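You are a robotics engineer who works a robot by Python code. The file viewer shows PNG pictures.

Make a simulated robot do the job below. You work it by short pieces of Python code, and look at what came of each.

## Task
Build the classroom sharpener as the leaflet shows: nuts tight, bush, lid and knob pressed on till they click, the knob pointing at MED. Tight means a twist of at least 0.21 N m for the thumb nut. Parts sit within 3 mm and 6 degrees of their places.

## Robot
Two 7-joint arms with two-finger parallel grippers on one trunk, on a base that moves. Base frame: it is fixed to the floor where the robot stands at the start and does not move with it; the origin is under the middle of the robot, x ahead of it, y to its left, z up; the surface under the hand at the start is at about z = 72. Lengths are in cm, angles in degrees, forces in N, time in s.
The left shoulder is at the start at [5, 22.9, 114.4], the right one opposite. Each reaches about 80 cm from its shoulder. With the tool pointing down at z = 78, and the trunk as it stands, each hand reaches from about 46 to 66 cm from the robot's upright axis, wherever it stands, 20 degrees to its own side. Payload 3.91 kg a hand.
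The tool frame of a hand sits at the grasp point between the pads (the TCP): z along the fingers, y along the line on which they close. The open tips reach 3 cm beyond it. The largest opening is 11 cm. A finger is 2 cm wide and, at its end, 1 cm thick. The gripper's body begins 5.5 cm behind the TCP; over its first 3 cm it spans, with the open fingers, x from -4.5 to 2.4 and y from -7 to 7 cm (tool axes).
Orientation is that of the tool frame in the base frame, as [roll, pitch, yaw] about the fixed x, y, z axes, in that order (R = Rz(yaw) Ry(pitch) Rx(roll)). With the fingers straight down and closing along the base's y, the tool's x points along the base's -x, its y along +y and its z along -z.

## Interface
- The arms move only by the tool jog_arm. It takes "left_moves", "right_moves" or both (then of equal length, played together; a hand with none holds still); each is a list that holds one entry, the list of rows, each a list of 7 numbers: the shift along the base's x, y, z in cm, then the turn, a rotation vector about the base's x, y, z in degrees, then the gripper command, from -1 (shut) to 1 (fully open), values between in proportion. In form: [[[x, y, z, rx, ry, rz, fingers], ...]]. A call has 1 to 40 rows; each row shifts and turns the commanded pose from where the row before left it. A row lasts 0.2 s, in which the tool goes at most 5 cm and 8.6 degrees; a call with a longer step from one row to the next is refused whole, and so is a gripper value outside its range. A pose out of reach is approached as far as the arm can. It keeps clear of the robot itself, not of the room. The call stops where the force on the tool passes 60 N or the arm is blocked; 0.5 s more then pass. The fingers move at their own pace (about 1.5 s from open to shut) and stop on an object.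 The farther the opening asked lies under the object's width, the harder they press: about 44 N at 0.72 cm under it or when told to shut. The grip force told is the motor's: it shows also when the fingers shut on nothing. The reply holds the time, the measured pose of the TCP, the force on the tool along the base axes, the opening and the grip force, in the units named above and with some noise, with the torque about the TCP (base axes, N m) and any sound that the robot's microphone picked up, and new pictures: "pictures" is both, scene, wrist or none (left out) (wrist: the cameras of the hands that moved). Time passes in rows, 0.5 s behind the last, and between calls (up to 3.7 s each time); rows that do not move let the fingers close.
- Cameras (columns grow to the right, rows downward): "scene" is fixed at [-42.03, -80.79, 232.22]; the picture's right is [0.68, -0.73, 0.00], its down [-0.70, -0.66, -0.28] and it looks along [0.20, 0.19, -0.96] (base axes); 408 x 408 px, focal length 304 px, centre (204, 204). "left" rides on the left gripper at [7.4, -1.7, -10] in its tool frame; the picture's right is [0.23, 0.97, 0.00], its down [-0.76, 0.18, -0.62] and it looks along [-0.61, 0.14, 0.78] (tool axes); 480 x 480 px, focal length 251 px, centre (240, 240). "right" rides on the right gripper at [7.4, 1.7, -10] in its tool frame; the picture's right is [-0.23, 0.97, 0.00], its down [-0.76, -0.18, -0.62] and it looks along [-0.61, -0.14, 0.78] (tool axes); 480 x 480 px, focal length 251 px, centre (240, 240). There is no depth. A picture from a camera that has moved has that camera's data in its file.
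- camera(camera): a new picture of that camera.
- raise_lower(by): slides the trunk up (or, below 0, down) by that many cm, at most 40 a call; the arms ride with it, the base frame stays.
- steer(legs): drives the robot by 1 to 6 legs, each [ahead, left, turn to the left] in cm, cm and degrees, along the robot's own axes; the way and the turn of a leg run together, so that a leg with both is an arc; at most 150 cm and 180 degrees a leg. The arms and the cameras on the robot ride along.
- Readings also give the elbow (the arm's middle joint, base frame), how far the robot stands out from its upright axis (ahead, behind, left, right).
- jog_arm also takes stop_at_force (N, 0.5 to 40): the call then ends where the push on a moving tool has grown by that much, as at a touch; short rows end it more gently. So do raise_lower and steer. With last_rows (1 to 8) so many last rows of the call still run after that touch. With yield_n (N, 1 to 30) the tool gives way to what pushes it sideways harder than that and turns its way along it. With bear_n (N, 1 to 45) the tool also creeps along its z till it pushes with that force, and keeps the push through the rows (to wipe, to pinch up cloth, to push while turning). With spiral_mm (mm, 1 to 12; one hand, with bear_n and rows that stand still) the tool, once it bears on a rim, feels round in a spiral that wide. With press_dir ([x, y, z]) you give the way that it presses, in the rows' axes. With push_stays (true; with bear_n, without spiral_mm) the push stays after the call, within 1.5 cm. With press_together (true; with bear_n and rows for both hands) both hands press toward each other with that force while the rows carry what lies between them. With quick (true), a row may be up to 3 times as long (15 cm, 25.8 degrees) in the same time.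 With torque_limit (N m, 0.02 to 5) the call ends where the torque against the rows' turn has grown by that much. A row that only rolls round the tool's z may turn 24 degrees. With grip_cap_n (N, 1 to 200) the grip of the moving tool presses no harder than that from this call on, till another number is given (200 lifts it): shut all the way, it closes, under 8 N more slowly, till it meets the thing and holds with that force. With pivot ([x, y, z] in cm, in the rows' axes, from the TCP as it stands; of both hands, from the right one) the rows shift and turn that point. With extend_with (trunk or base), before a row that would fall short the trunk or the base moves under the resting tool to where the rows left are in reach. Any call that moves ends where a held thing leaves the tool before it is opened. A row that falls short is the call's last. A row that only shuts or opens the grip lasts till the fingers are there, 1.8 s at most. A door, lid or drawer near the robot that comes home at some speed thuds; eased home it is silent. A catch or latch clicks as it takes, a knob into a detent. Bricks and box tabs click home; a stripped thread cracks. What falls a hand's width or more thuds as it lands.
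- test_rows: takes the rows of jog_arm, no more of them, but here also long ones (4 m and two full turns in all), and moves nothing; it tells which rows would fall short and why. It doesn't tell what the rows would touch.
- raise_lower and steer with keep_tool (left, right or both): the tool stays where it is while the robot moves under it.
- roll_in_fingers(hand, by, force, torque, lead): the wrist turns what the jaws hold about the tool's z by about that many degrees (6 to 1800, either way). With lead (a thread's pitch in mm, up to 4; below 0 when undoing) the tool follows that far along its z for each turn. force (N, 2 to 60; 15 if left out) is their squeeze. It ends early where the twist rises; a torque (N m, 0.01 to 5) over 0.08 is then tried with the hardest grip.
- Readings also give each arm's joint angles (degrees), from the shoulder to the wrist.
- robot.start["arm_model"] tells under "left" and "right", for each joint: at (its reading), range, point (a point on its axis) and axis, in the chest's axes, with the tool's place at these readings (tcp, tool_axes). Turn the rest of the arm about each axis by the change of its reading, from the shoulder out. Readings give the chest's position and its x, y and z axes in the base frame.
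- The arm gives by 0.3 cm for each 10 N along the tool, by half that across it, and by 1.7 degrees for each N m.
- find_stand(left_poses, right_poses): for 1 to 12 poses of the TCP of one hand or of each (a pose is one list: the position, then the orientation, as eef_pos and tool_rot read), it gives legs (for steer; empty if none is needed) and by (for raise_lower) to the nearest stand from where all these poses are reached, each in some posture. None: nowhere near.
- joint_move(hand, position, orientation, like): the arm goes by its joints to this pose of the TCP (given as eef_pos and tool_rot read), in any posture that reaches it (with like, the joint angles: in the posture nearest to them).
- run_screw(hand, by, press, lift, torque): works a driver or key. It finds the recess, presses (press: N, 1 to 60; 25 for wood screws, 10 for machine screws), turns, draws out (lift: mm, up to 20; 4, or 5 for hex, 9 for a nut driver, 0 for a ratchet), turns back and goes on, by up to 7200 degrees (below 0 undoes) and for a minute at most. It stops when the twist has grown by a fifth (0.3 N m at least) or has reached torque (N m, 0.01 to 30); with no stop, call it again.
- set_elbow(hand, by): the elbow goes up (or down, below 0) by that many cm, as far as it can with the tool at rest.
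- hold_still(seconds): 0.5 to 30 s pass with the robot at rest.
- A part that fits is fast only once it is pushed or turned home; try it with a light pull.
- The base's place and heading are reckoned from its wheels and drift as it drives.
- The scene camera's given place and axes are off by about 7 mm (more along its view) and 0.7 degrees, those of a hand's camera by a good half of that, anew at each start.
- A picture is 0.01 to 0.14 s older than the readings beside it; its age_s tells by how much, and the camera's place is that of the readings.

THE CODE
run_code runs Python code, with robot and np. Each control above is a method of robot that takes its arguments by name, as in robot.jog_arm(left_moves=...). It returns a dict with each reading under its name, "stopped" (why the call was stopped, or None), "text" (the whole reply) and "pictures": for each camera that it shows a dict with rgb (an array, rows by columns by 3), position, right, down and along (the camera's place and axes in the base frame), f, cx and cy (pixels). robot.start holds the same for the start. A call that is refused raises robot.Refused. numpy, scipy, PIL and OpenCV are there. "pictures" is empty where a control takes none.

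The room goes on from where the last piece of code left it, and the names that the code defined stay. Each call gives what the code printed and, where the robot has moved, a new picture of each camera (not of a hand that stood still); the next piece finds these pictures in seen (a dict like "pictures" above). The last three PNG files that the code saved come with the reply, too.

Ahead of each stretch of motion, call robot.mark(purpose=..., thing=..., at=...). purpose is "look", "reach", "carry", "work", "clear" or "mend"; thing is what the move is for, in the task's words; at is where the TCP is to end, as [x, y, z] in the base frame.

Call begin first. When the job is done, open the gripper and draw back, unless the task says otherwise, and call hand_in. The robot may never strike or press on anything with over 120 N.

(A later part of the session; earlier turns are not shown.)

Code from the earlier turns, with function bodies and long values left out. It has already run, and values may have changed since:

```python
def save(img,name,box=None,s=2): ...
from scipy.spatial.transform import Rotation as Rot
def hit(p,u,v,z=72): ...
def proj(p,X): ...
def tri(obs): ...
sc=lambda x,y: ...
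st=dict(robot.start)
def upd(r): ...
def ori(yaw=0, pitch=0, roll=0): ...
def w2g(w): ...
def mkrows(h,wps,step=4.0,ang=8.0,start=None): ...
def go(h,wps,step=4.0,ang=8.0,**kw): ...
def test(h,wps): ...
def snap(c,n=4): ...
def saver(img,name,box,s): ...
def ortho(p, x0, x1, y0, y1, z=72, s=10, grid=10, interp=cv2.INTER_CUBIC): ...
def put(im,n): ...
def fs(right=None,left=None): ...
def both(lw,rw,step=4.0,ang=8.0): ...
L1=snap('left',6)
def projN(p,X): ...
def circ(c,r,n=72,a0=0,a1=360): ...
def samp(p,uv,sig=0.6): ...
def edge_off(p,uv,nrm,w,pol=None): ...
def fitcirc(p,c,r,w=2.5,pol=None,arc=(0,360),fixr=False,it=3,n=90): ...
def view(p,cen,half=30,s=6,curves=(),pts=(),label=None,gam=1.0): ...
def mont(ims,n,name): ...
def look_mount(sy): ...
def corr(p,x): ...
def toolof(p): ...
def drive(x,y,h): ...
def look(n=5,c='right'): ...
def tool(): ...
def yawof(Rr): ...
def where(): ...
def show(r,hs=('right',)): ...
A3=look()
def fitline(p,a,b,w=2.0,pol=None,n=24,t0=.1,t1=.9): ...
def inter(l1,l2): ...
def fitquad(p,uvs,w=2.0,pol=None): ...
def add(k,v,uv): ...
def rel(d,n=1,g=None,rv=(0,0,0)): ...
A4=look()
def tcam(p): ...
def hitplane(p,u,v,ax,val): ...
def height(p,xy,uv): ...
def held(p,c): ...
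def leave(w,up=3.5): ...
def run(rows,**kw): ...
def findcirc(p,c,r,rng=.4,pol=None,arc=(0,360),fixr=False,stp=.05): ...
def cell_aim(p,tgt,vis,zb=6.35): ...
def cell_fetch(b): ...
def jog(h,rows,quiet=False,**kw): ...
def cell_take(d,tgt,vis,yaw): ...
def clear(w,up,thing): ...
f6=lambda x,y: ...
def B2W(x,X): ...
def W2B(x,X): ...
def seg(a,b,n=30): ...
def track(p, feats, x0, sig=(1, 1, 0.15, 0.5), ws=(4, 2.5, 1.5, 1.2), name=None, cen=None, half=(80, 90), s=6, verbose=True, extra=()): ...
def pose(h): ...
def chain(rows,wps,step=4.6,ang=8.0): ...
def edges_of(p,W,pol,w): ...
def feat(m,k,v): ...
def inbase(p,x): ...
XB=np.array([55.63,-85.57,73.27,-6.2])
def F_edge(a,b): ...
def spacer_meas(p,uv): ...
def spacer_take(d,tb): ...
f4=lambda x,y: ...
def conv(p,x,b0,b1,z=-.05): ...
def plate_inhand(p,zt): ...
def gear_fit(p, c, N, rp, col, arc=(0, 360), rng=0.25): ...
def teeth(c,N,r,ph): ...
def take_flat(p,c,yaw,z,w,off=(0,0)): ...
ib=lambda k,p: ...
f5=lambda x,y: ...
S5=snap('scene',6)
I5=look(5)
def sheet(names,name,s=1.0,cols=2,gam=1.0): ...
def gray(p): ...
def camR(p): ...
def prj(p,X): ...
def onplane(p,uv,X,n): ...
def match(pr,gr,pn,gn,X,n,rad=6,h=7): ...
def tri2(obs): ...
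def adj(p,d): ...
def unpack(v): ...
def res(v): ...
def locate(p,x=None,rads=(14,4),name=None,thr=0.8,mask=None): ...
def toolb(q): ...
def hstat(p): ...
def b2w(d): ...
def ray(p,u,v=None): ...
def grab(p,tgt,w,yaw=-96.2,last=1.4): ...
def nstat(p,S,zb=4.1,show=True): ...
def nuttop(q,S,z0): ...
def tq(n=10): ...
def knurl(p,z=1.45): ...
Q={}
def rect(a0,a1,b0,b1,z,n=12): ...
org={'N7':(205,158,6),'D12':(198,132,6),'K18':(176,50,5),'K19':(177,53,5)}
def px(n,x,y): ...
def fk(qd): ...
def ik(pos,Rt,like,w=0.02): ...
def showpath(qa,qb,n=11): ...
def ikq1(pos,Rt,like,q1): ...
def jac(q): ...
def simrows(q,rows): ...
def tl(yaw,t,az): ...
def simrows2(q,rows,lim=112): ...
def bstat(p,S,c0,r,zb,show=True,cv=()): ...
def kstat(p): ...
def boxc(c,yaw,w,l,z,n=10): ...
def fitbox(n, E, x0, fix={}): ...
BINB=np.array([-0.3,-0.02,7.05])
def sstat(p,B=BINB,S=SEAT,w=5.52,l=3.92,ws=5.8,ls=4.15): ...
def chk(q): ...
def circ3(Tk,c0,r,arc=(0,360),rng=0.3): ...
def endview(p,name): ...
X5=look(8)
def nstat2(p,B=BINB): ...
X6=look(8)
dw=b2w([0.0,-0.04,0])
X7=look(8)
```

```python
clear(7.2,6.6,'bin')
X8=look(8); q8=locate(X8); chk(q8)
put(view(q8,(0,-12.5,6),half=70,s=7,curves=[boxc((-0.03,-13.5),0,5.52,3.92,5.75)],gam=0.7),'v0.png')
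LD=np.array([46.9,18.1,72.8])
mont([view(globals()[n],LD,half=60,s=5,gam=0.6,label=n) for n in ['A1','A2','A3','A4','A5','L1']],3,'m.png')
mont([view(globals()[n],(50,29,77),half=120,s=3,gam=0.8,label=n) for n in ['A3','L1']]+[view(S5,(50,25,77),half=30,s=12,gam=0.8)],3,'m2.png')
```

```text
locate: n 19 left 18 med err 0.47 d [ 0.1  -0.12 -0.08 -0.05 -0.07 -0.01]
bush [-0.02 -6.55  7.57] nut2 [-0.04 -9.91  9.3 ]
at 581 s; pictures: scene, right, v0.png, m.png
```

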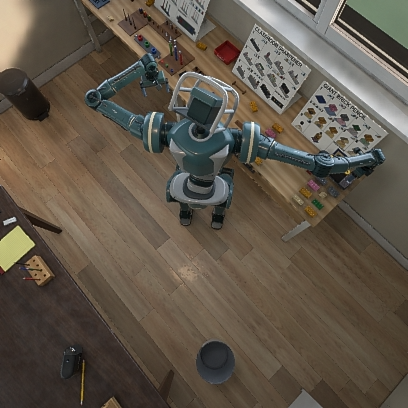

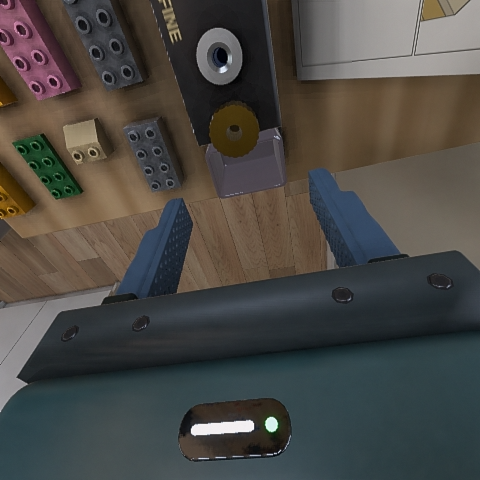

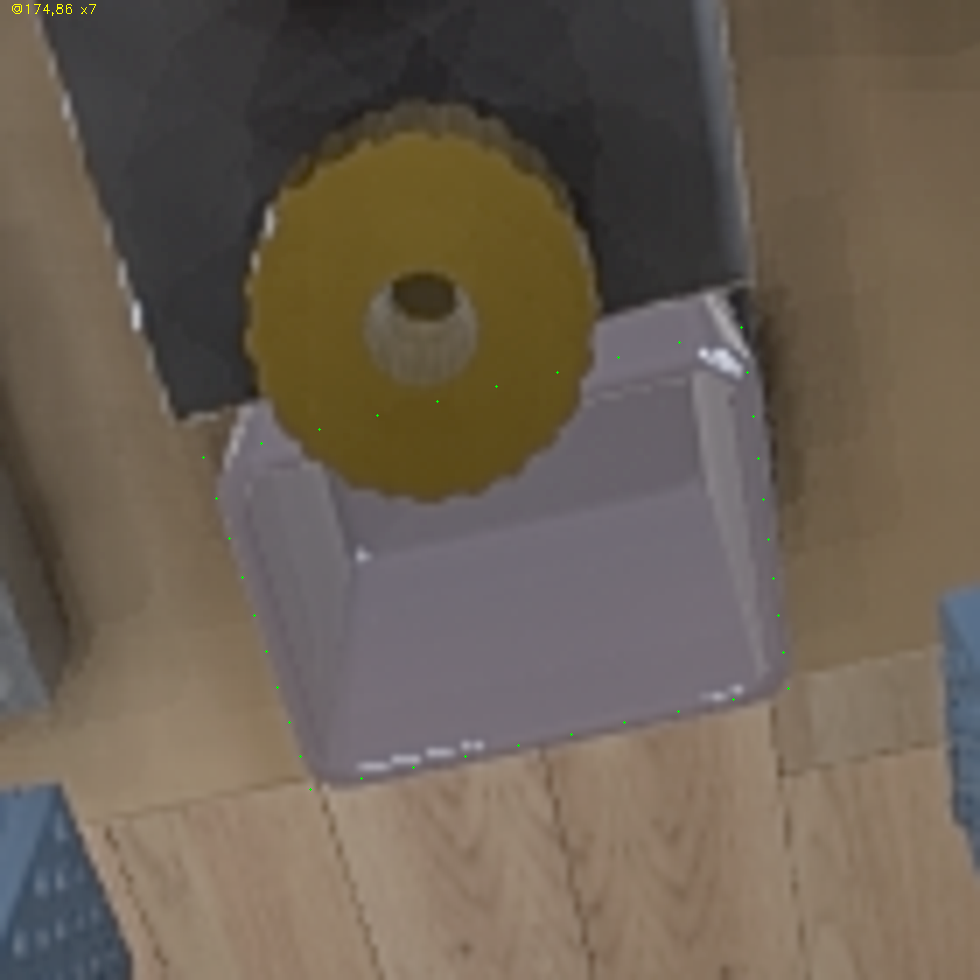

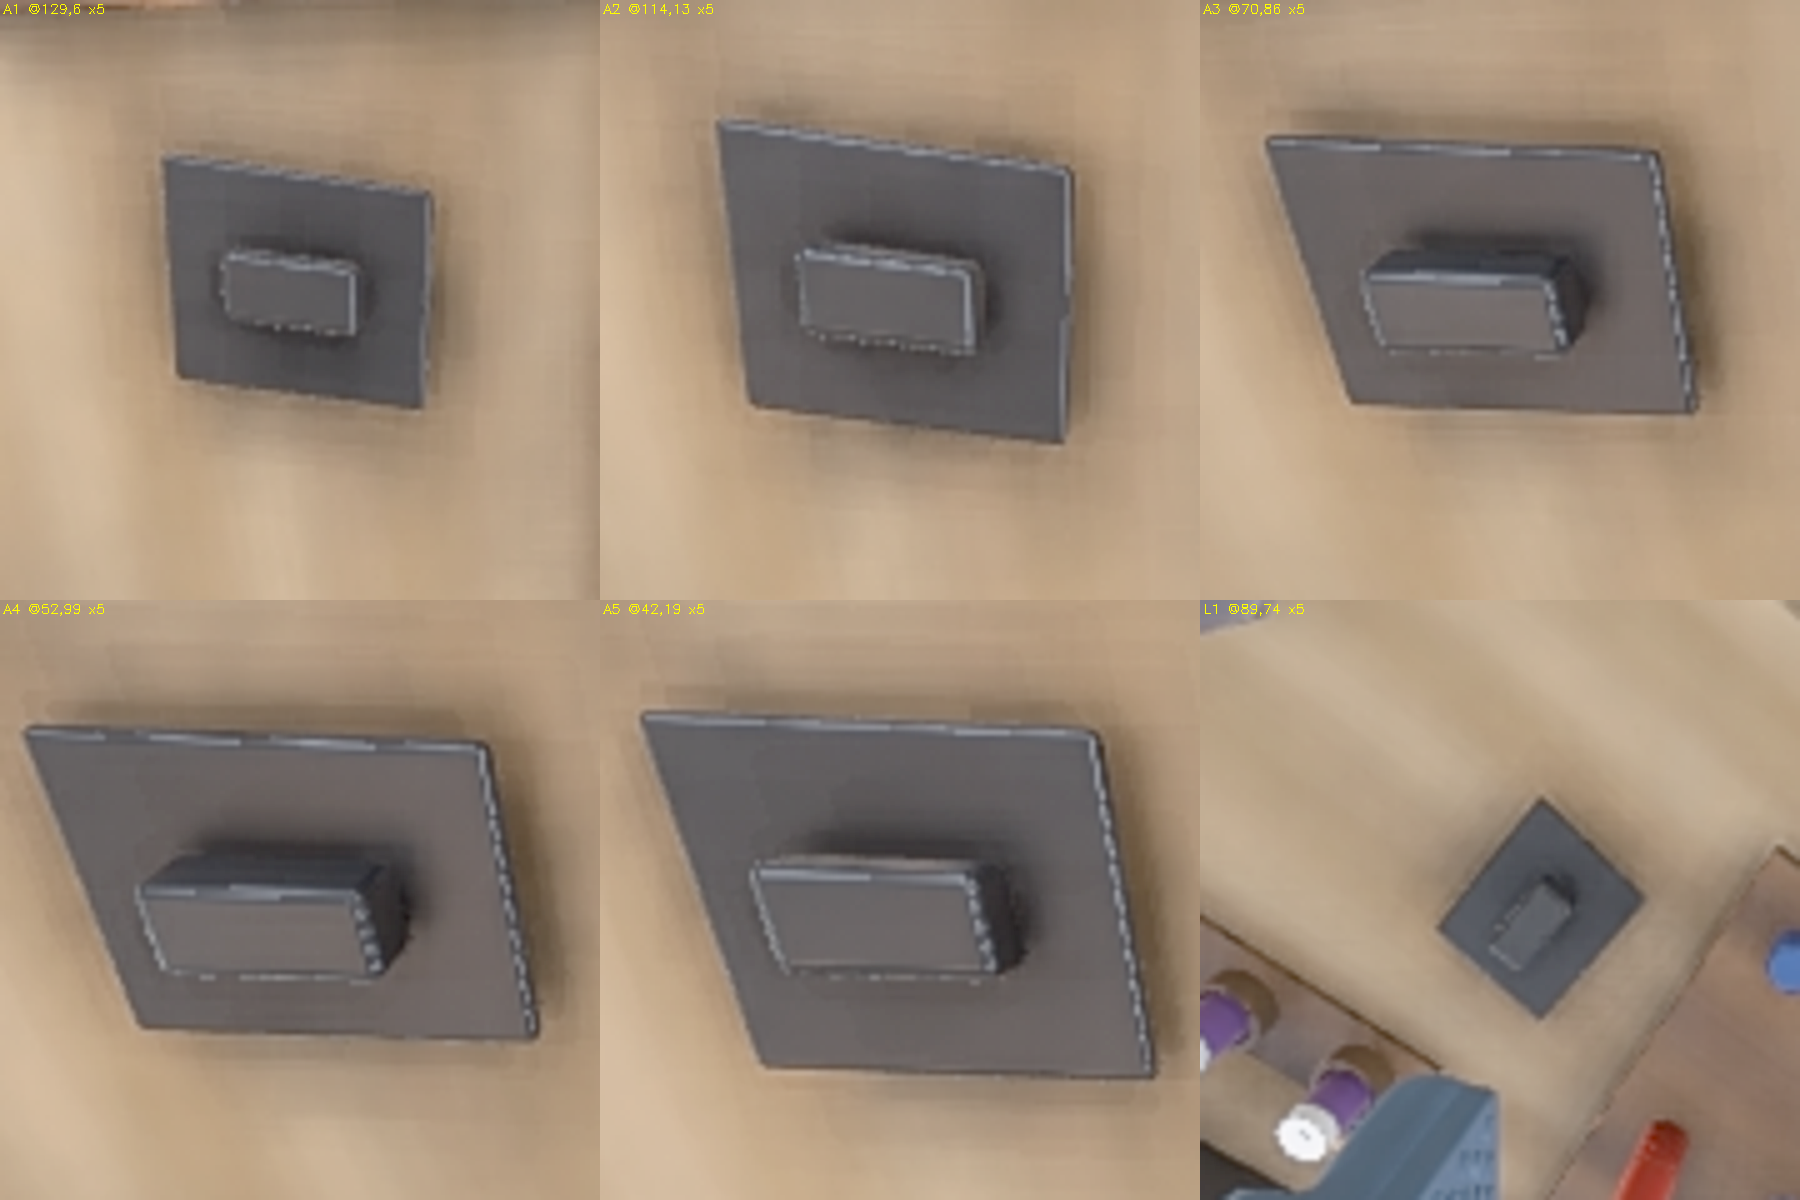

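```python
org.update({'A1':(129,6,5),'A2':(114,13,5),'A3':(70,86,5),'A4':(52,99,5)}); Q['A4']=A4
PL={'A1':[(163,158),(431,193),(425,408),(177,376),(222,252),(355,264),(354,336),(222,322)],
'A2':[(118,122),(472,170),(464,442),(150,403),(197,250),(370,269),(375,353),(202,333)],
'A3':[(66,142),(455,156),(493,412),(152,402),(162,270),(348,278),(368,353),(183,349)],
'A4':[(24,133),(482,148),(532,438),(142,426),(137,287),(358,295),(380,378),(165,375)]}
LC=np.array([tri([px(n,*PL[n][i]) for n in PL])[0] for i in range(8)]); print(np.round(LC,2))
for o in (0,4): print(LC[o:o+4].mean(0),np.linalg.norm(LC[o+1]-LC[o]),np.linalg.norm(LC[o+2]-LC[o+1]),np.degrees(np.arctan2(*(LC[o+1]+LC[o+2]-LC[o]-LC[o+3])[[1,0]])))
a=view(A3,(50,29,77),half=120,s=3,gam=0.8,label='A3'); b=view(L1,(50,29,77),half=120,s=3,gam=0.8,label='L1'); c=view(S5,(50,25,77),half=30,s=12,gam=0.8)
mont([a,b,c],3,'m2.png')
```

```text
[[44.76 20.85 72.88]
 [50.07 19.49 73.05]
 [49.09 15.82 73.  ]
 [43.77 17.16 72.82]
 [45.7  19.16 73.94]
 [48.38 18.55 74.27]
 [48.04 17.43 74.02]
 [45.33 18.06 73.87]]
[46.92 18.33 72.94] 5.484689147730532 3.8014191092575564 -14.234526158607483
[46.86 18.3  74.03] 2.768205886620348 1.2002678827522937 -12.853106943909564
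at 581 s; pictures: none, as the robot has not moved
```

```python
a=view(A3,(50,29,77),half=100,s=3,gam=0.8,label='A3'); b=view(L1,(50,29,77),half=100,s=3,gam=0.8,label='L1'); c=view(S5,(50,25,77),half=30,s=10,gam=0.8)
mont([a,b,c],3,'m3.png')
```

```text
at 581 s; pictures: m3.png
```

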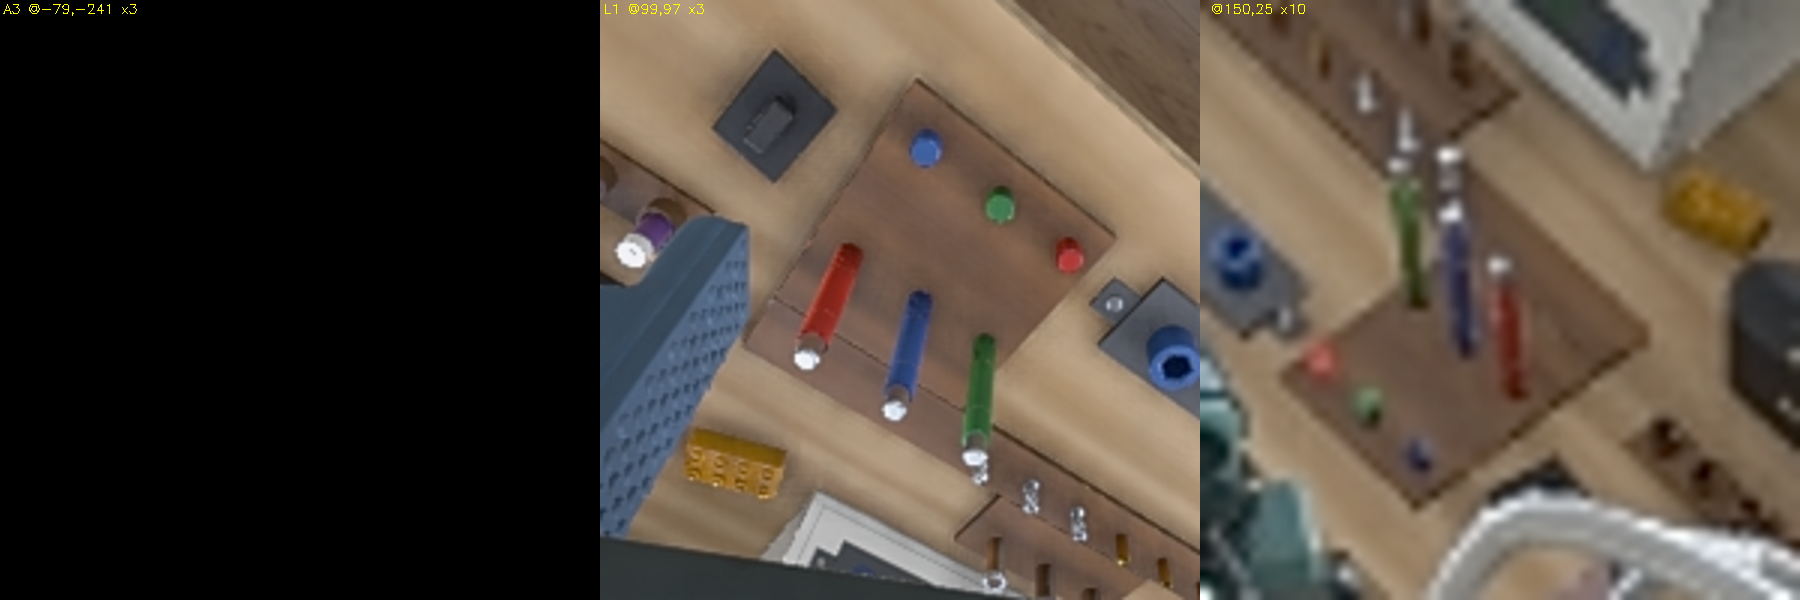

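```python
org['L1']=(99,97,3); Q['L1']=L1
foot=hit(*px('L1',850-600,255),72.4); print('foot L1',foot, 'lid L1',hit(*px('L1',775-600,116),72.9))
o,d=ray(*px('L1',806-600,358)); t=((foot-o)[:2]@d[:2])/(d[:2]@d[:2]); print('top',o+t*d)
org['S5']=(150,25,10); Q['S5']=S5
f2=hit(*px('S5',1518-1200,392),72.4); o,d=ray(*px('S5',1499-1200,265)); t=((f2-o)[:2]@d[:2])/(d[:2]@d[:2]); print('scene',f2,o+t*d)
print('A3 foot',hit(A3,243/1.5-6,20/1.5,72.4),'A4',hit(A4,220/1.5-8,12/1.5,72.4)); 
o,d=ray(A3,52/1.5,8/1.5); f3=hit(A3,243/1.5-6,20/1.5,72.4); t=((f3-o)[:2]@d[:2])/(d[:2]@d[:2]); print('A3 top',o+t*d)
for yw in (-104.2,-14.2,-194.2):
    print(yw,np.array([47.1,18.1,76.1])+ori(yw).apply([7.35,1.5,-10]))
print([ (n,np.round(globals()[n]['position'],1)) for n in ('A3','A4')])
sheet(['S5'],'s.png',1,1)
put(view(S5,np.array(I5['position']),half=28,s=14,gam=0.8,pts=[I5['position']]),'v.png')
```

```text
foot L1 [51.47 25.65 72.4 ] lid L1 [46.28 19.14 72.9 ]
top [51.48 25.63 83.42]
scene [48.78 23.47 72.4 ] [48.5  23.71 82.98]
A3 foot [51.89 24.74 72.4 ] A4 [51.81 24.43 72.4 ]
A3 top [51.69 24.2  83.89]
-104.2 [50.36 24.86 86.1 ]
-14.2 [40.34 21.36 86.1 ]
-194.2 [53.86 14.84 86.1 ]
[('A3', array([56.4, 22.5, 92.2])), ('A4', array([56.3, 22.1, 88.8]))]
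at 581 s; pictures: s.png, v.png
```

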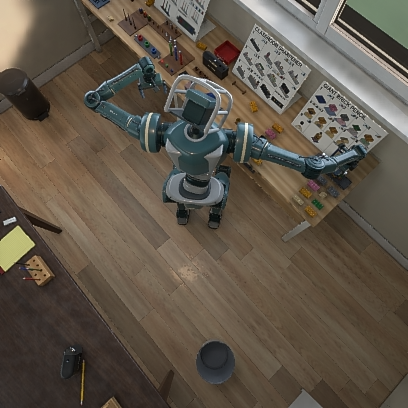

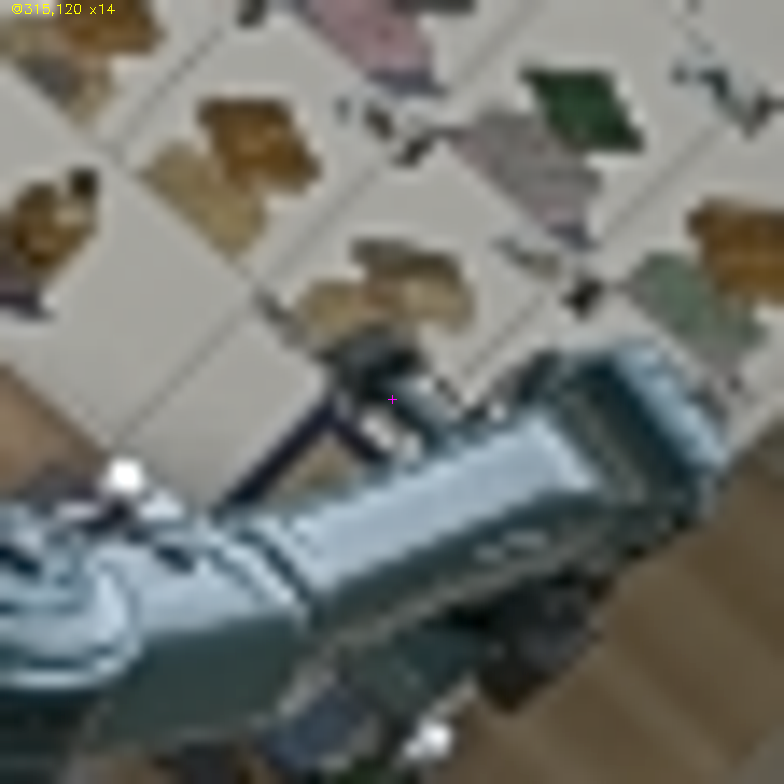

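```python
def lean(yaw,t=13):
    R_=ori(yaw); return Rot.from_rotvec(R_.apply([0,1,0])*t,degrees=True)*R_
RL=lean(-104.2); print('z axis',RL.apply([0,0,1]),'cam',RL.apply([7.35,1.5,-10]),'cam edge',RL.apply([8.55,3.2,-7.55]))
HC=np.array([47.1,18.05,73.6])
TG=HC-RL.apply([-0.15,0,2.7]); print(TG)
robot.mark(purpose='reach',thing='lid',at=[float(v) for v in TG])
drive(4.0,-15.7,35)
g=w2g(4.4)
HV=TG-RL.apply([0,0,3.0])
rows=chain([],[((53,-68,88),None,g,4.8),((48,-25,88),lean(-100,5),g,4.8),((46,12,83),RL,g,4.8),(tuple(HV),None,g,2.5)])
print(len(rows),robot.test_rows(right_moves=[rows+rel(TG-HV)])['text'])
o=simrows2(np.array(st['right_joint angles']),rows); print(np.round(o[-1]),np.round(fk(o[-1])[2][3],1))
```

```text
z axis [ 0.06  0.22 -0.97] cam [ 2.66  4.39 11.4 ] cam edge [4.73 5.64 9.28]
[46.99 17.6  76.26]
robot [3.72, -15.33, 34.7]
t 583.6 stopped: None
right F [-0.1, -0.4, -0.9] T [0.04, 0.02, 0.03] w 7.15 gf 0.0 q [68.0, 111.3, -98.1, 50.3, -64.6, 73.8, -113.9] chest z 110.34
TCP [ 55.06 -76.72  86.97] yaw -96.49 lean(deg) x 0.09 y 0.27
23 every row is in reach
[  65.    8.  -75.   74. -123.   82.   21.] [ 45.7 -17.1  97.5]
at 584 s; pictures: scene, right, left
```

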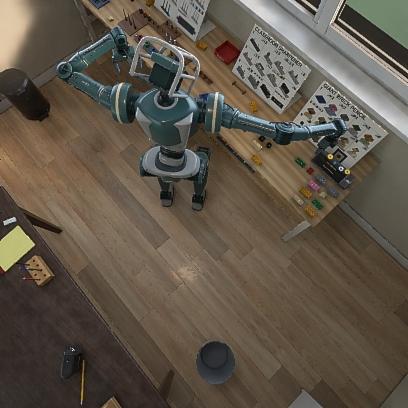

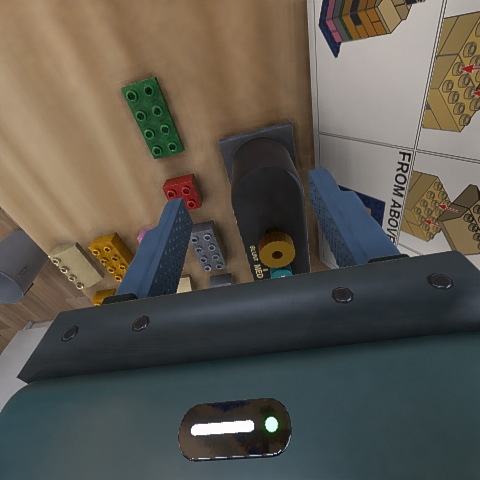

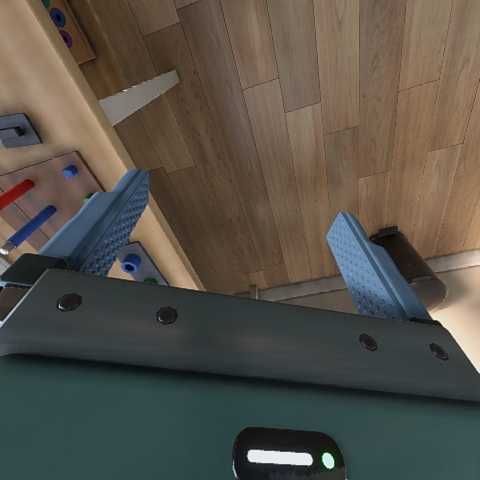

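```python
run(rows)
Y1=look(8)
save((255*(Y1['rgb']/255.)**0.8).astype(np.uint8),'y1.png',s=2)
put(view(Y1,(47.1,18.05,73),half=60,s=8,curves=[boxc((47.1,18.05),-14.2,5.5,3.9,72.9),boxc((47.1,18.05),-14.2,2.8,1.2,74.0)],gam=0.6),'v.png')
```

```text
t 588.7 stopped: None
right F [-0.7, -0.8, 0.5] T [0.0, -0.03, -0.01] w 4.38 gf 0.0 q [63.9, 8.7, -73.9, 71.4, -122.1, 79.8, 17.7] chest z 110.54
TCP [46.85 16.62 78.93] yaw -104.07 lean(deg) x 3.34 y 12.58
at 589 s; pictures: scene, right, y1.png, v.png
```

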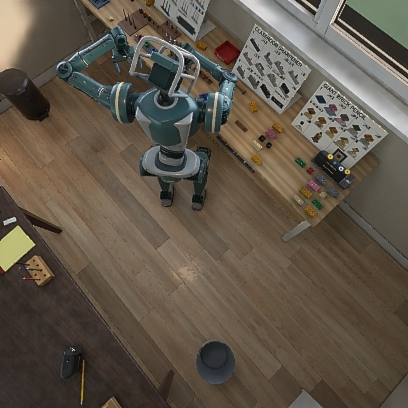

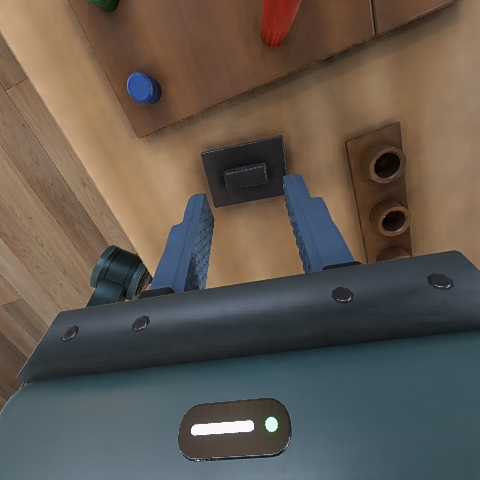

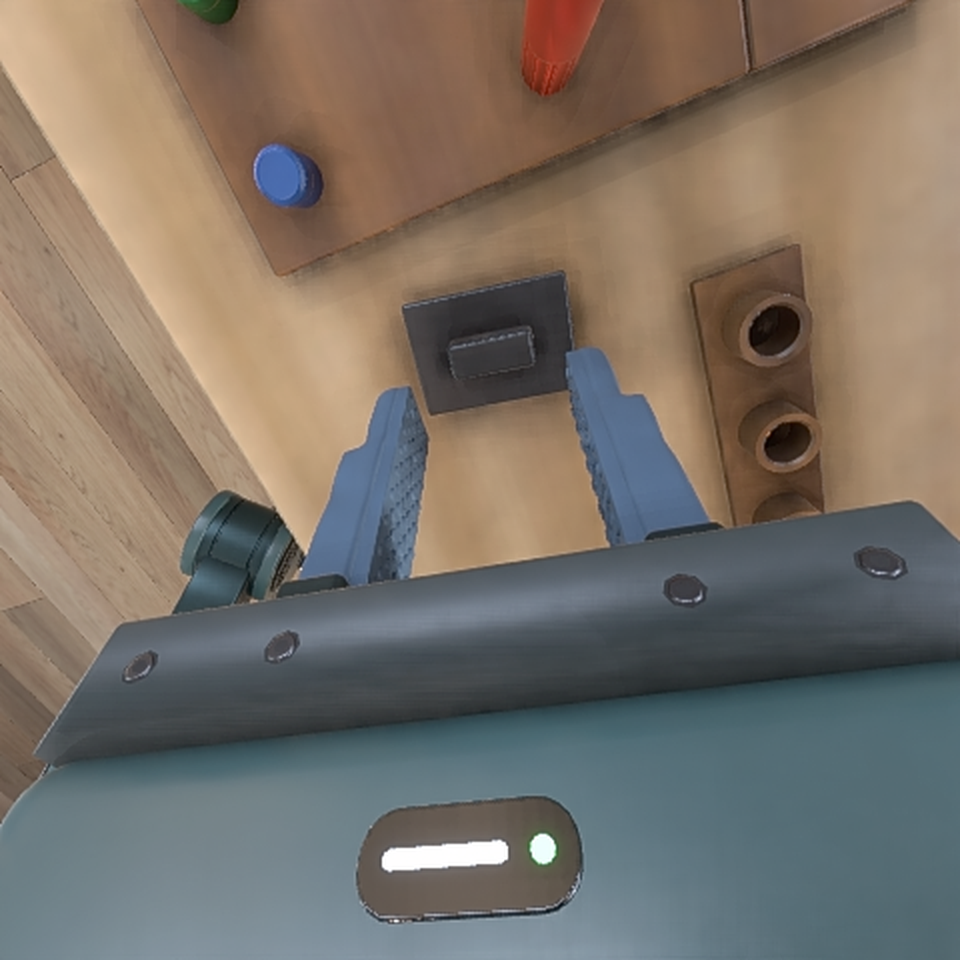

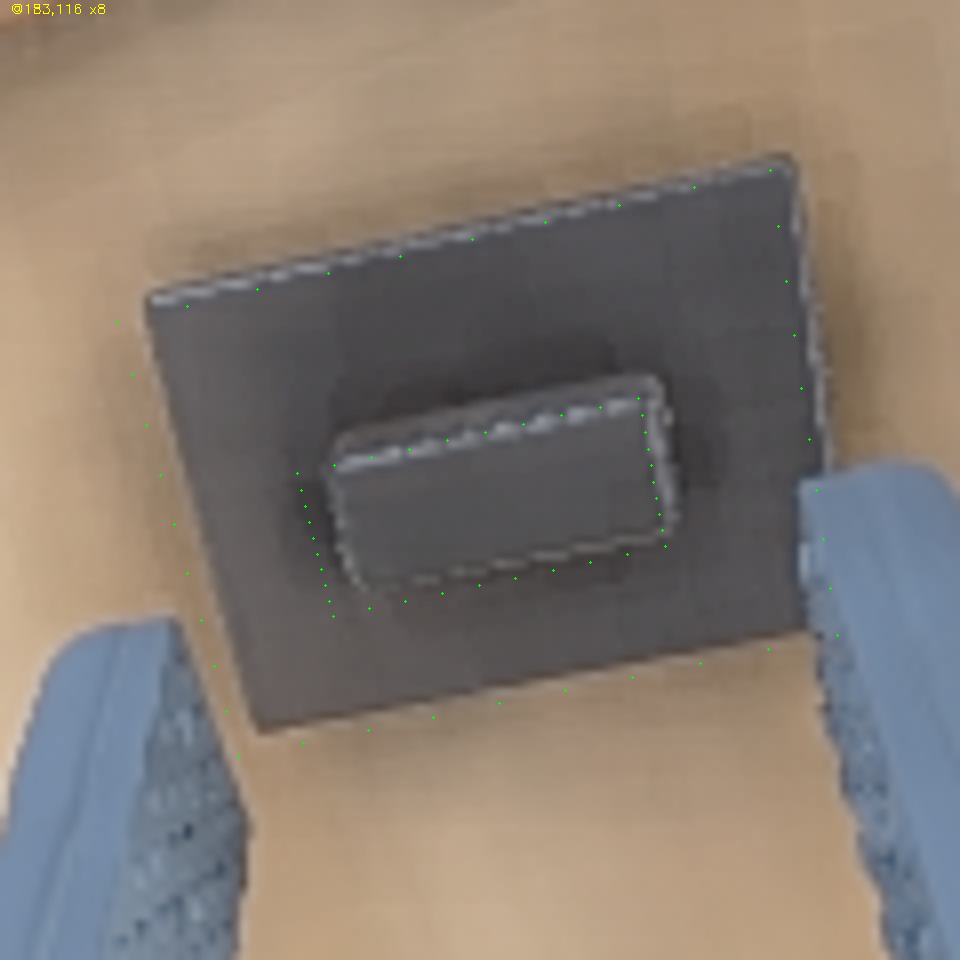

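```python
org['Y1']=(183,116,8); Q['Y1']=Y1
E3=[('y+','t',(200,288)),('y+','t',(740,172)),('y-','t',(300,730)),('y-','t',(780,634)),('x-','t',(153,350)),('x-','t',(245,695)),('x+','t',(802,220)),('x+','t',(828,430))]
for z in (72.6,72.9): xl=fitbox('Y1',E3,[47.2,18.2,-14,5.5,3.9,z,72],{'zb':(72,0.05),'zt':(z,0.001)})
for z in (73.7,74.0): 
    H=np.array([hit(*px('Y1',*c),z) for c in [(325,462),(660,390),(677,540),(360,600)]]); print(z,np.round(H.mean(0),2),np.linalg.norm(H[0]-H[1]),np.linalg.norm(H[1]-H[2]))
print('pen foot',hit(Y1,273,38,72.4),'tool',toolof(Y1)[0])
```

```text
{'cx': 47.27, 'cy': 18.09, 'yaw': -14.79, 'w': 5.55, 'l': 3.91, 'zt': 72.6, 'zb': 72.0} [ 0.8 -0.8 -0.9  0.9 -0.1  0.1  0.3 -0.3  0.   0. ]
{'cx': 47.3, 'cy': 18.14, 'yaw': -14.79, 'w': 5.45, 'l': 3.85, 'zt': 72.9, 'zb': 72.0} [ 0.8 -0.8 -0.9  0.9 -0.1  0.1  0.3 -0.3  0.   0. ]
73.7 [47.25 18.04 73.7 ] 2.7776337088651415 1.2155224467128483
74.0 [47.29 18.09 74.  ] 2.7275917754844703 1.1936235573427423
pen foot [52.01 24.22 72.4 ] tool [46.85 16.62 78.93]
at 589 s; pictures: none, as the robot has not moved
```

```python
YL=snap('left',5); YS=snap('scene',8)
print(prj(YL,np.array([[52,24.2,83.9],Y1['position']])))
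save(YL['rgb'],'yl.png',s=2)
put(view(YS,(50,22,86),half=26,s=16,gam=0.8),'v.png')
```

```text
[[ -34.96  218.53]
 [-112.49  220.21]]
at 589 s; pictures: yl.png, v.png
```

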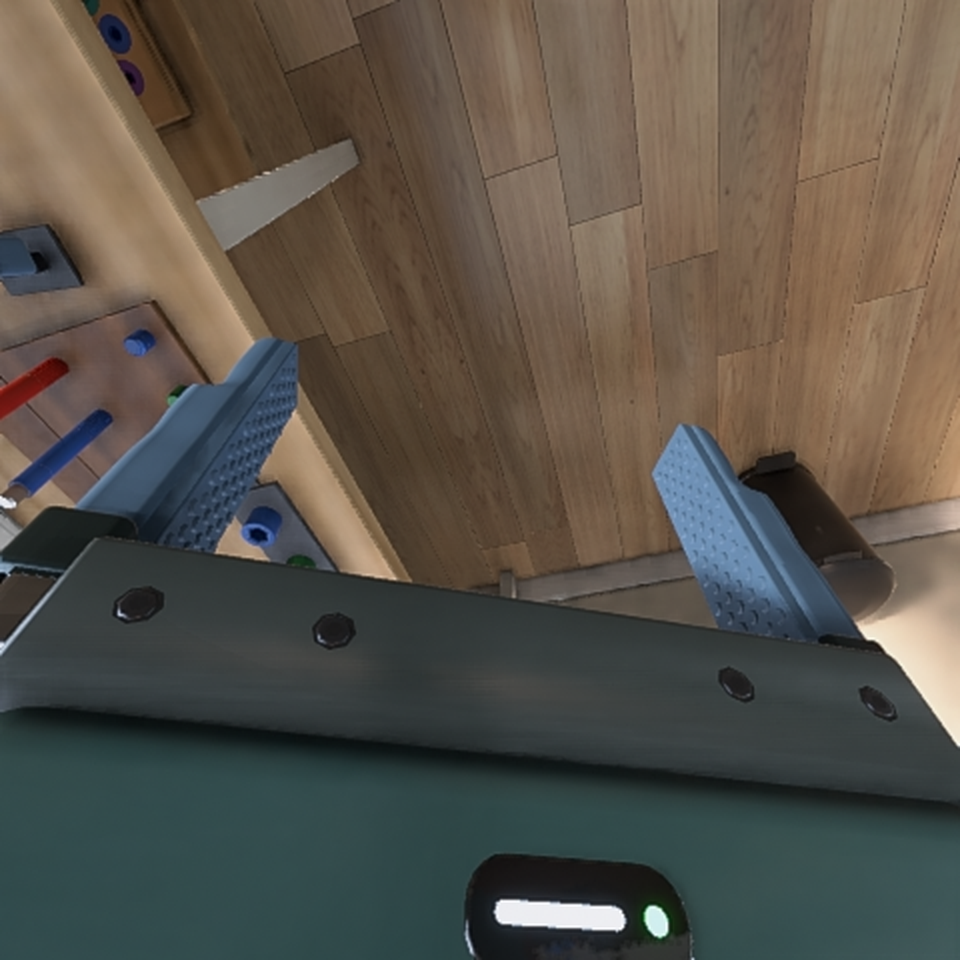

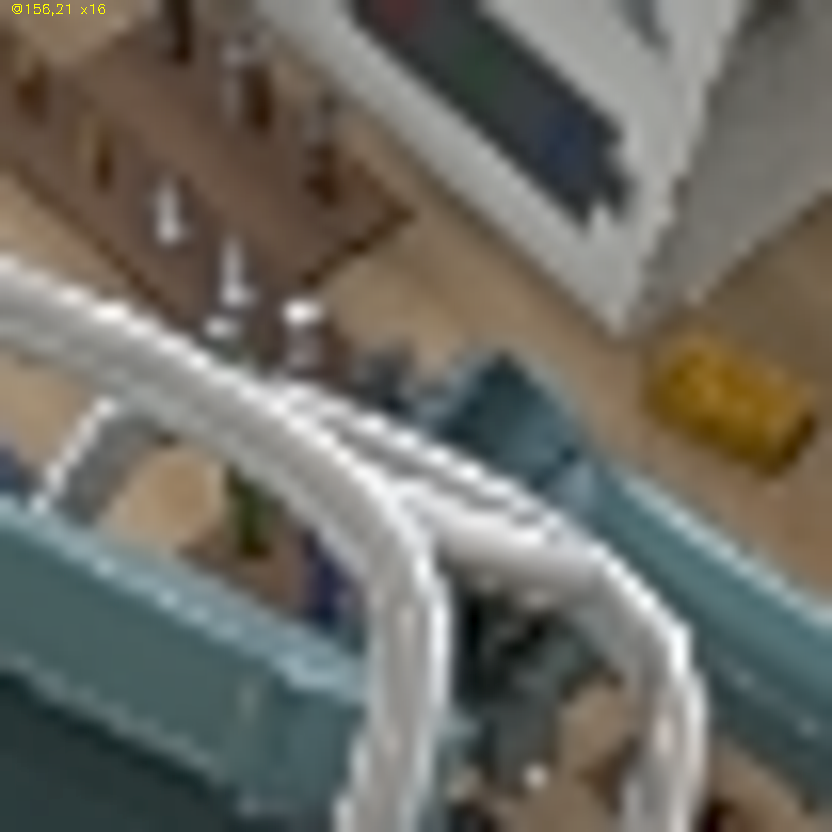

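```python
g=w2g(1.9)
jog('right',rel((0.25,0.6,-1.5),1,rv=(0,0,-0.65))+rel((0.08,0.28,-1.33),1)+rel((0,0,0),1,g=g))
Y2=look(8); pt,Rt=toolof(Y2)
put(view(Y2,(47.28,18.1,73),half=66,s=7,curves=[boxc((47.28,18.1),-14.8,5.52,3.9,72.72),boxc((47.28,18.1),-14.8,2.8,1.2,73.85)],gam=0.6),'v.png')
```

```text
t 589.9 stopped: None
right F [0.0, 0.4, 0.4] T [0.0, 0.0, 0.0] w 2.69 gf 35.5 q [62.5, 5.9, -75.0, 64.8, -123.1, 76.0, 15.6] chest z 110.54
TCP [47.21 17.68 76.26] yaw -104.60 lean(deg) x 3.34 y 12.50
at 590 s; pictures: scene, right, v.png
```

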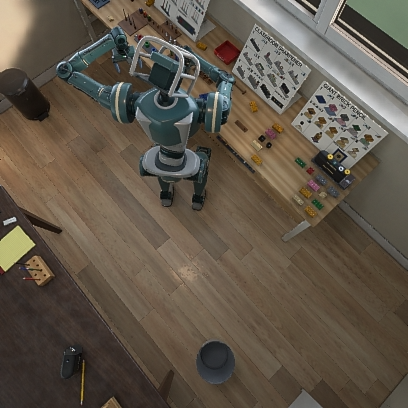

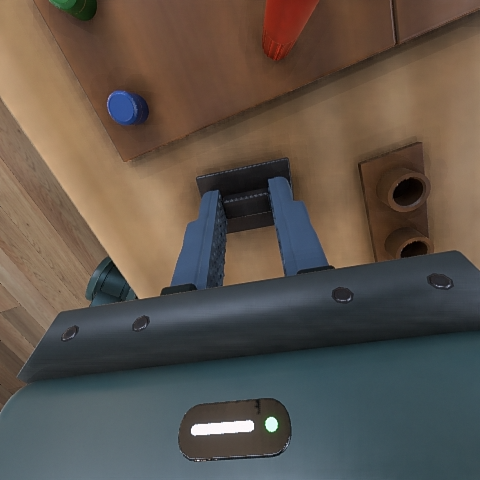

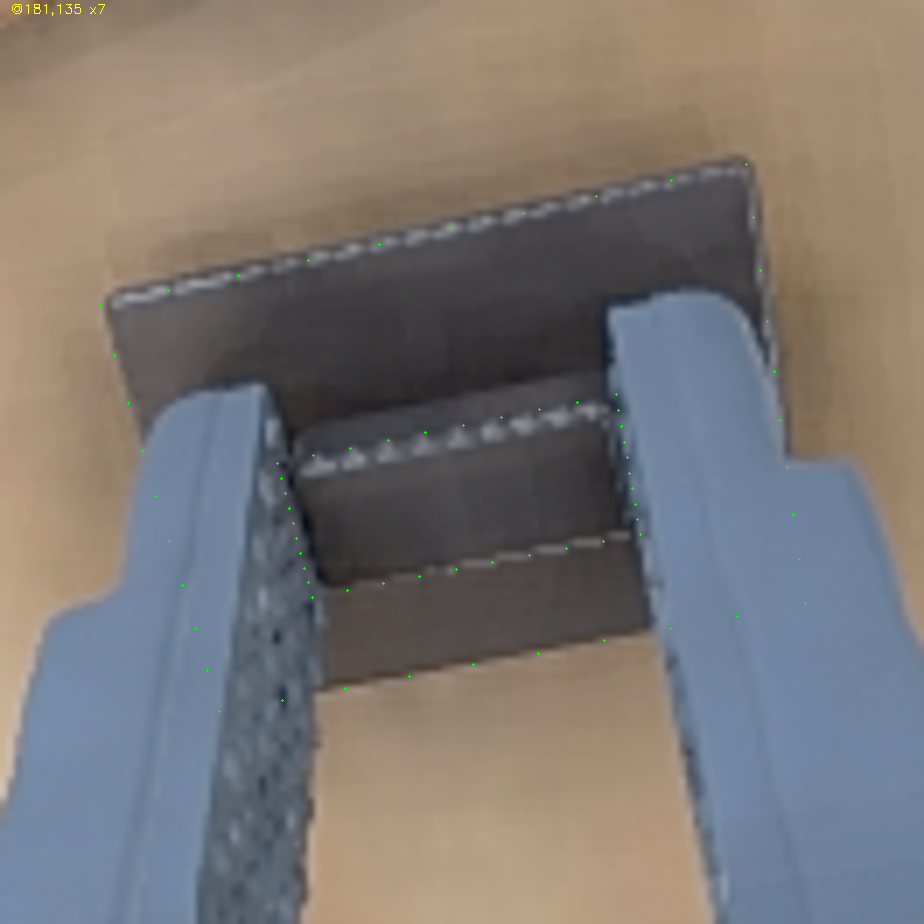

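```python
LIDP=Rt.inv().apply(np.array([47.29,18.09,72.72])-pt); LIDR=Rt.inv()*Rot.from_euler('z',-14.8,degrees=True)
RP=Rot.from_euler('z',XB[3],degrees=True)*LIDR.inv(); print(LIDP,RP.apply([0,0,1]),RP.apply(LIDP))
robot.mark(purpose='carry',thing='lid',at=[54.0,-99.35,83.0])
p0,_=pose('right')
rows=chain([],[((p0[0]-0.2,p0[1]-0.8,p0[2]+2.8),None,None,1.6),((46.8,11,84),None,None,3.8),((49,-25,88.3),None,None,4.8),((54.6,-68,88.5),Rot.from_euler('z',0.3,degrees=True)*RP,None,4.8),((55.4,-74.4,88.4),None,None,2.5)])
print(len(rows)); r=run(rows)
assert np.linalg.norm(np.array(st['right_eef_pos'])-[55.4,-74.4,88.4])<1.5
drive(2.3,-40.3,35)
Y3=look(8)
BINT=np.array([-0.03,-13.5,5.75])
def lstat(p,show=True):
    q=locate(p); pos,Rm=toolb(q); c=pos+Rm.apply(LIDP); RLd=Rm*LIDR
    print('TCPb',np.round(pos,2),'lid top',np.round(c,2),'lid rotvec',np.round(RLd.as_rotvec(degrees=True),2),'bin-lid',np.round(BINT-c,2))
    chk(q)
    if show: put(view(q,(0,-12,7),half=95,s=5,curves=[boxc(BINT[:2],0,5.52,3.92,5.75,14),c+RLd.apply(boxc((0,0),0,5.52,3.9,0,8))],gam=0.6),'v.png')
    return q,c,RLd
q,c,RLd=lstat(Y3)
```

```text
[-0.39 -0.03  3.55] [ 0.03  0.22 -0.97] [ 0.02  0.42 -3.54]
26
t 595.6 stopped: None
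right F [0.7, 1.0, -0.5] T [-0.01, 0.0, 0.0] w 2.69 gf 36.0 q [66.4, 109.8, -97.1, 44.0, -51.2, 82.5, -121.0] chest z 110.27
TCP [ 55.27 -74.27  88.59] yaw -96.09 lean(deg) x 1.65 y 12.89
robot [2.03, -40.86, 34.8]
t 598.0 stopped: None
right F [-0.3, 0.0, 0.0] T [0.0, 0.01, 0.01] w 2.69 gf 35.2 q [66.3, 109.8, -97.0, 44.1, -51.3, 82.4, -120.8] chest z 110.23
TCP [ 53.64 -99.85  88.57] yaw -96.08 lean(deg) x 1.54 y 12.85
locate: n 18 left 16 med err 0.46 d [ 0.26  0.05  0.    0.06 -0.23  0.35]
TCPb [ -0.1  -14.36  15.29] lid top [ -0.11 -13.93  11.75] lid rotvec [ 0.06 -0.31  0.25] bin-lid [ 0.08  0.43 -6.  ]
bush [-0.03 -6.6   7.57] nut2 [-0.06 -9.98  9.3 ]
at 598 s; pictures: scene, right, left, v.png
```

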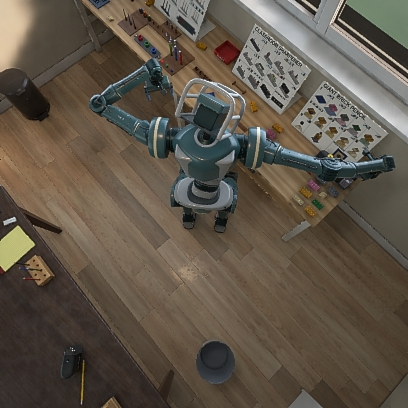

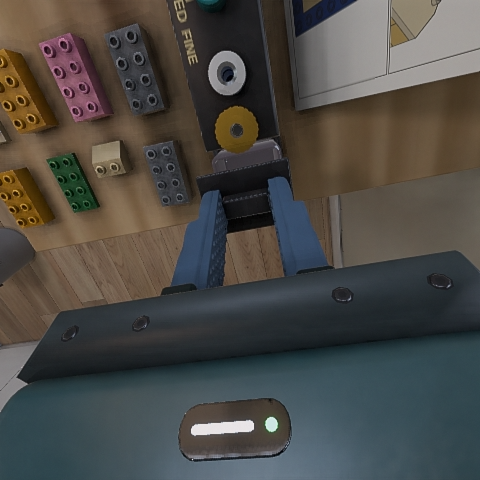

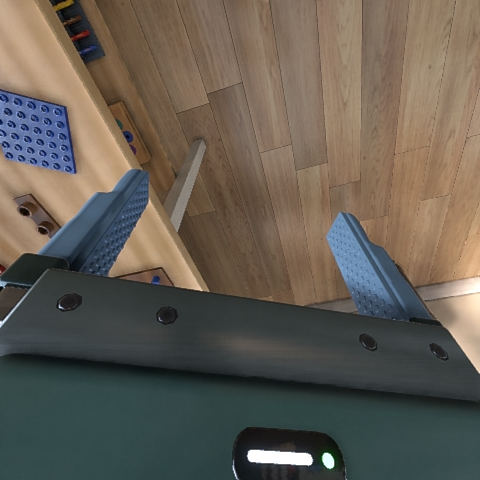

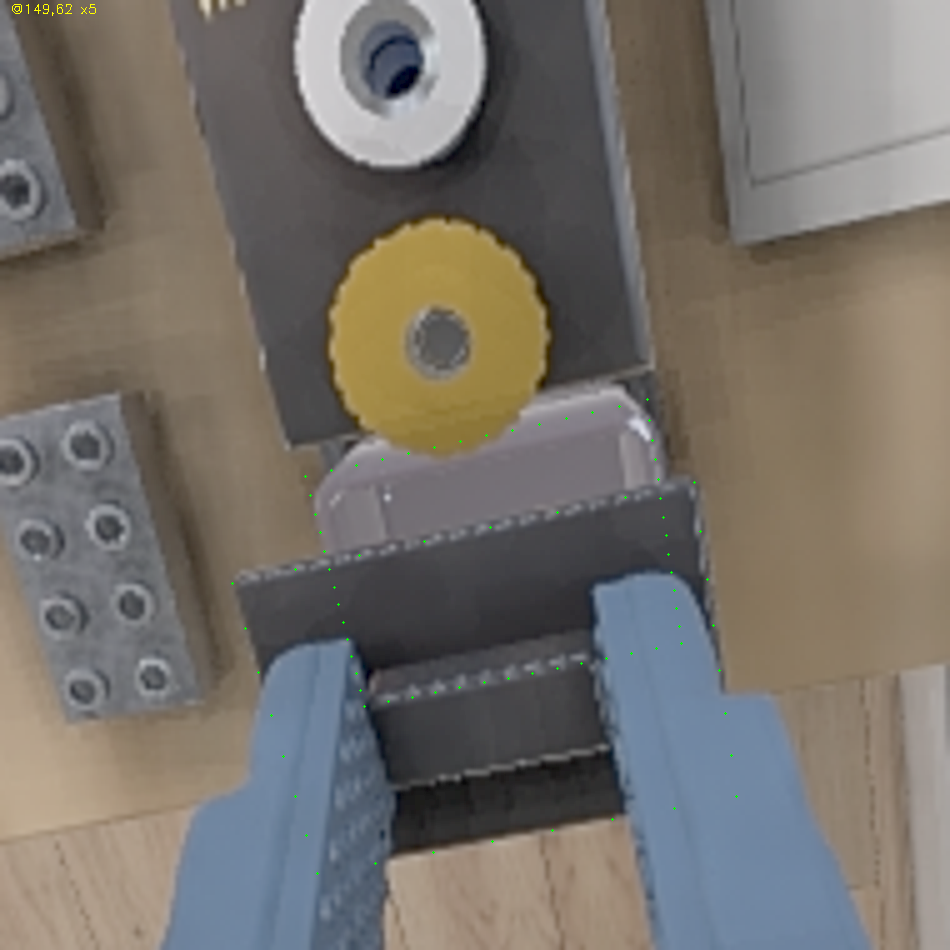

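```python
Q['Y3']=q
a=view(q,(0,-11.8,5.75),half=42,s=12,curves=[boxc(BINT[:2],0,5.52,3.92,5.75,14),boxc(BINT[:2],0,5.1,3.5,5.75,14)],gam=0.7)
put(a,'v.png')
T_=tcam(Y3); print(np.round(fitline(q,c+RLd.apply([-2.5,1.95,0]),c+RLd.apply([2.5,1.95,0]))[0],2) if False else '')
```

```text
at 598 s; pictures: v.png
```

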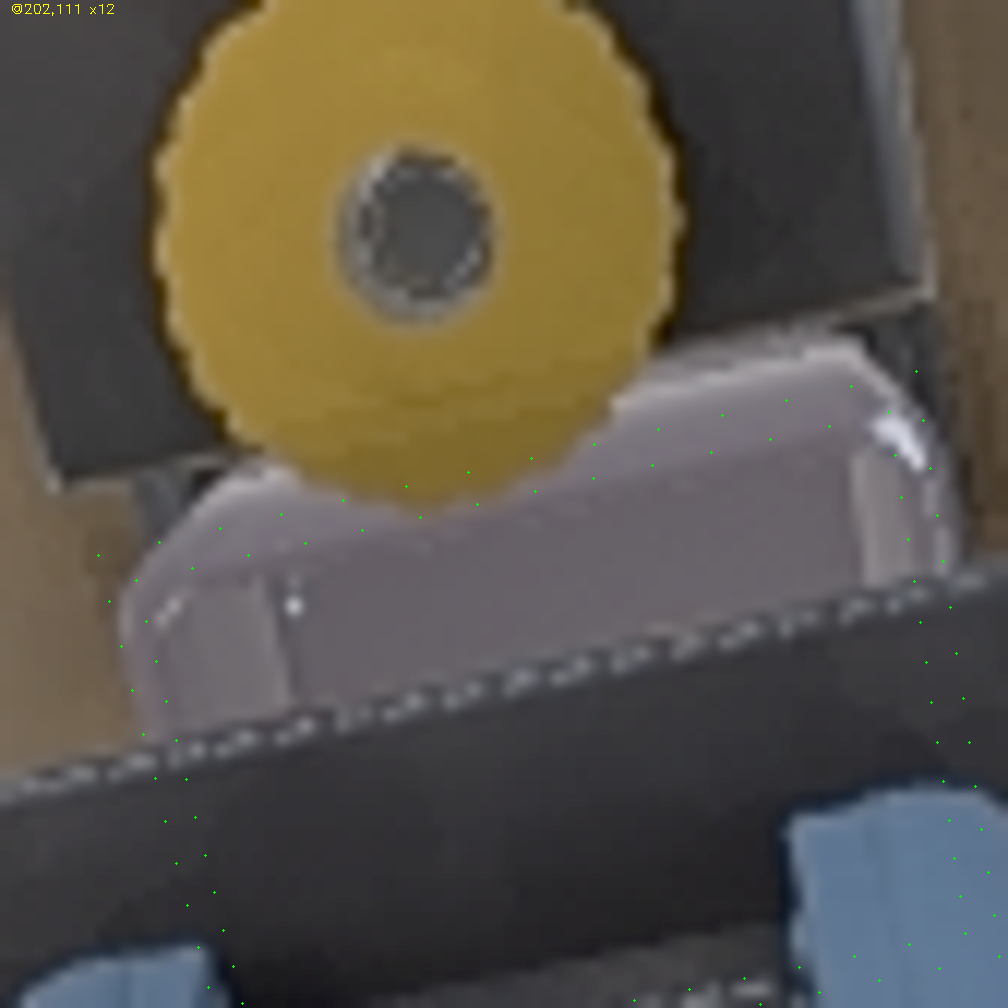

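```python
d1=b2w([0.08,0.15,-3.9]); d2=b2w([0.02,0.19,-0.85])
jog('right',rel(d1,3,rv=(0,0.2,-0.2))+rel(d2,2))
Y4=look(8)
def lstat2(p):
    q=locate(p); pos,Rm=toolb(q)
    T4=tcam(p); Rb=Rot.from_euler('z',-XB[3],degrees=True)*toolof(p)[1]
    Ql=dict(T4,position=Rb.apply(T4['position']),right=Rb.apply(T4['right']),down=Rb.apply(T4['down']),along=Rb.apply(T4['along']))
    cn,e=circ3(Ql,np.array([-0.04,-9.95,9.1])-pos,1.39,rng=0.4); cb,e2=circ3(Ql,np.array([-0.02,-6.56,7.45])-pos,1.205,rng=0.4)
    c=Rb.apply(LIDP); RLd=Rb*LIDR
    print('lid top rel nut',np.round(c-cn,2),'rel bush',np.round(c-cb,2),'rot',np.round(RLd.as_rotvec(degrees=True),2))
    bt=cn+np.array([0.06,-3.58,-3.35])
    put(view(Ql,cn+[0,-2.2,-3],half=62,s=8,curves=[bt+boxc((0,0),0,5.52,3.92,0,14),c+RLd.apply(boxc((0,0),0,5.52,3.9,0,6)),circ(cn,1.39,24)],gam=0.6),'v.png')
    return Ql,c,cn
lstat2(Y3); Ql,c,cn=lstat2(Y4)
```

```text
t 599.3 stopped: None
right F [0.4, -0.3, -0.9] T [-0.03, 0.0, -0.02] w 2.69 gf 35.7 q [71.3, 106.7, -110.1, 43.0, -45.3, 76.2, -123.4] chest z 110.29
TCP [ 53.78 -99.47  83.8 ] yaw -96.04 lean(deg) x 1.51 y 12.84
locate: n 18 left 16 med err 0.46 d [ 0.26  0.05  0.    0.06 -0.23  0.35]
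lid top rel nut [-0.06 -3.94  2.63] rel bush [-0.11 -7.29  4.02] rot [-0.   -0.08 -0.1 ]
locate: n 21 left 21 med err 0.67 d [ 0.26  0.12 -0.17 -0.02  0.02  0.37]
lid top rel nut [-0.06 -3.56 -2.31] rel bush [-0.09 -6.94 -0.67] rot [-0.01 -0.07 -0.05]
at 599 s; pictures: scene, right, v.png
```

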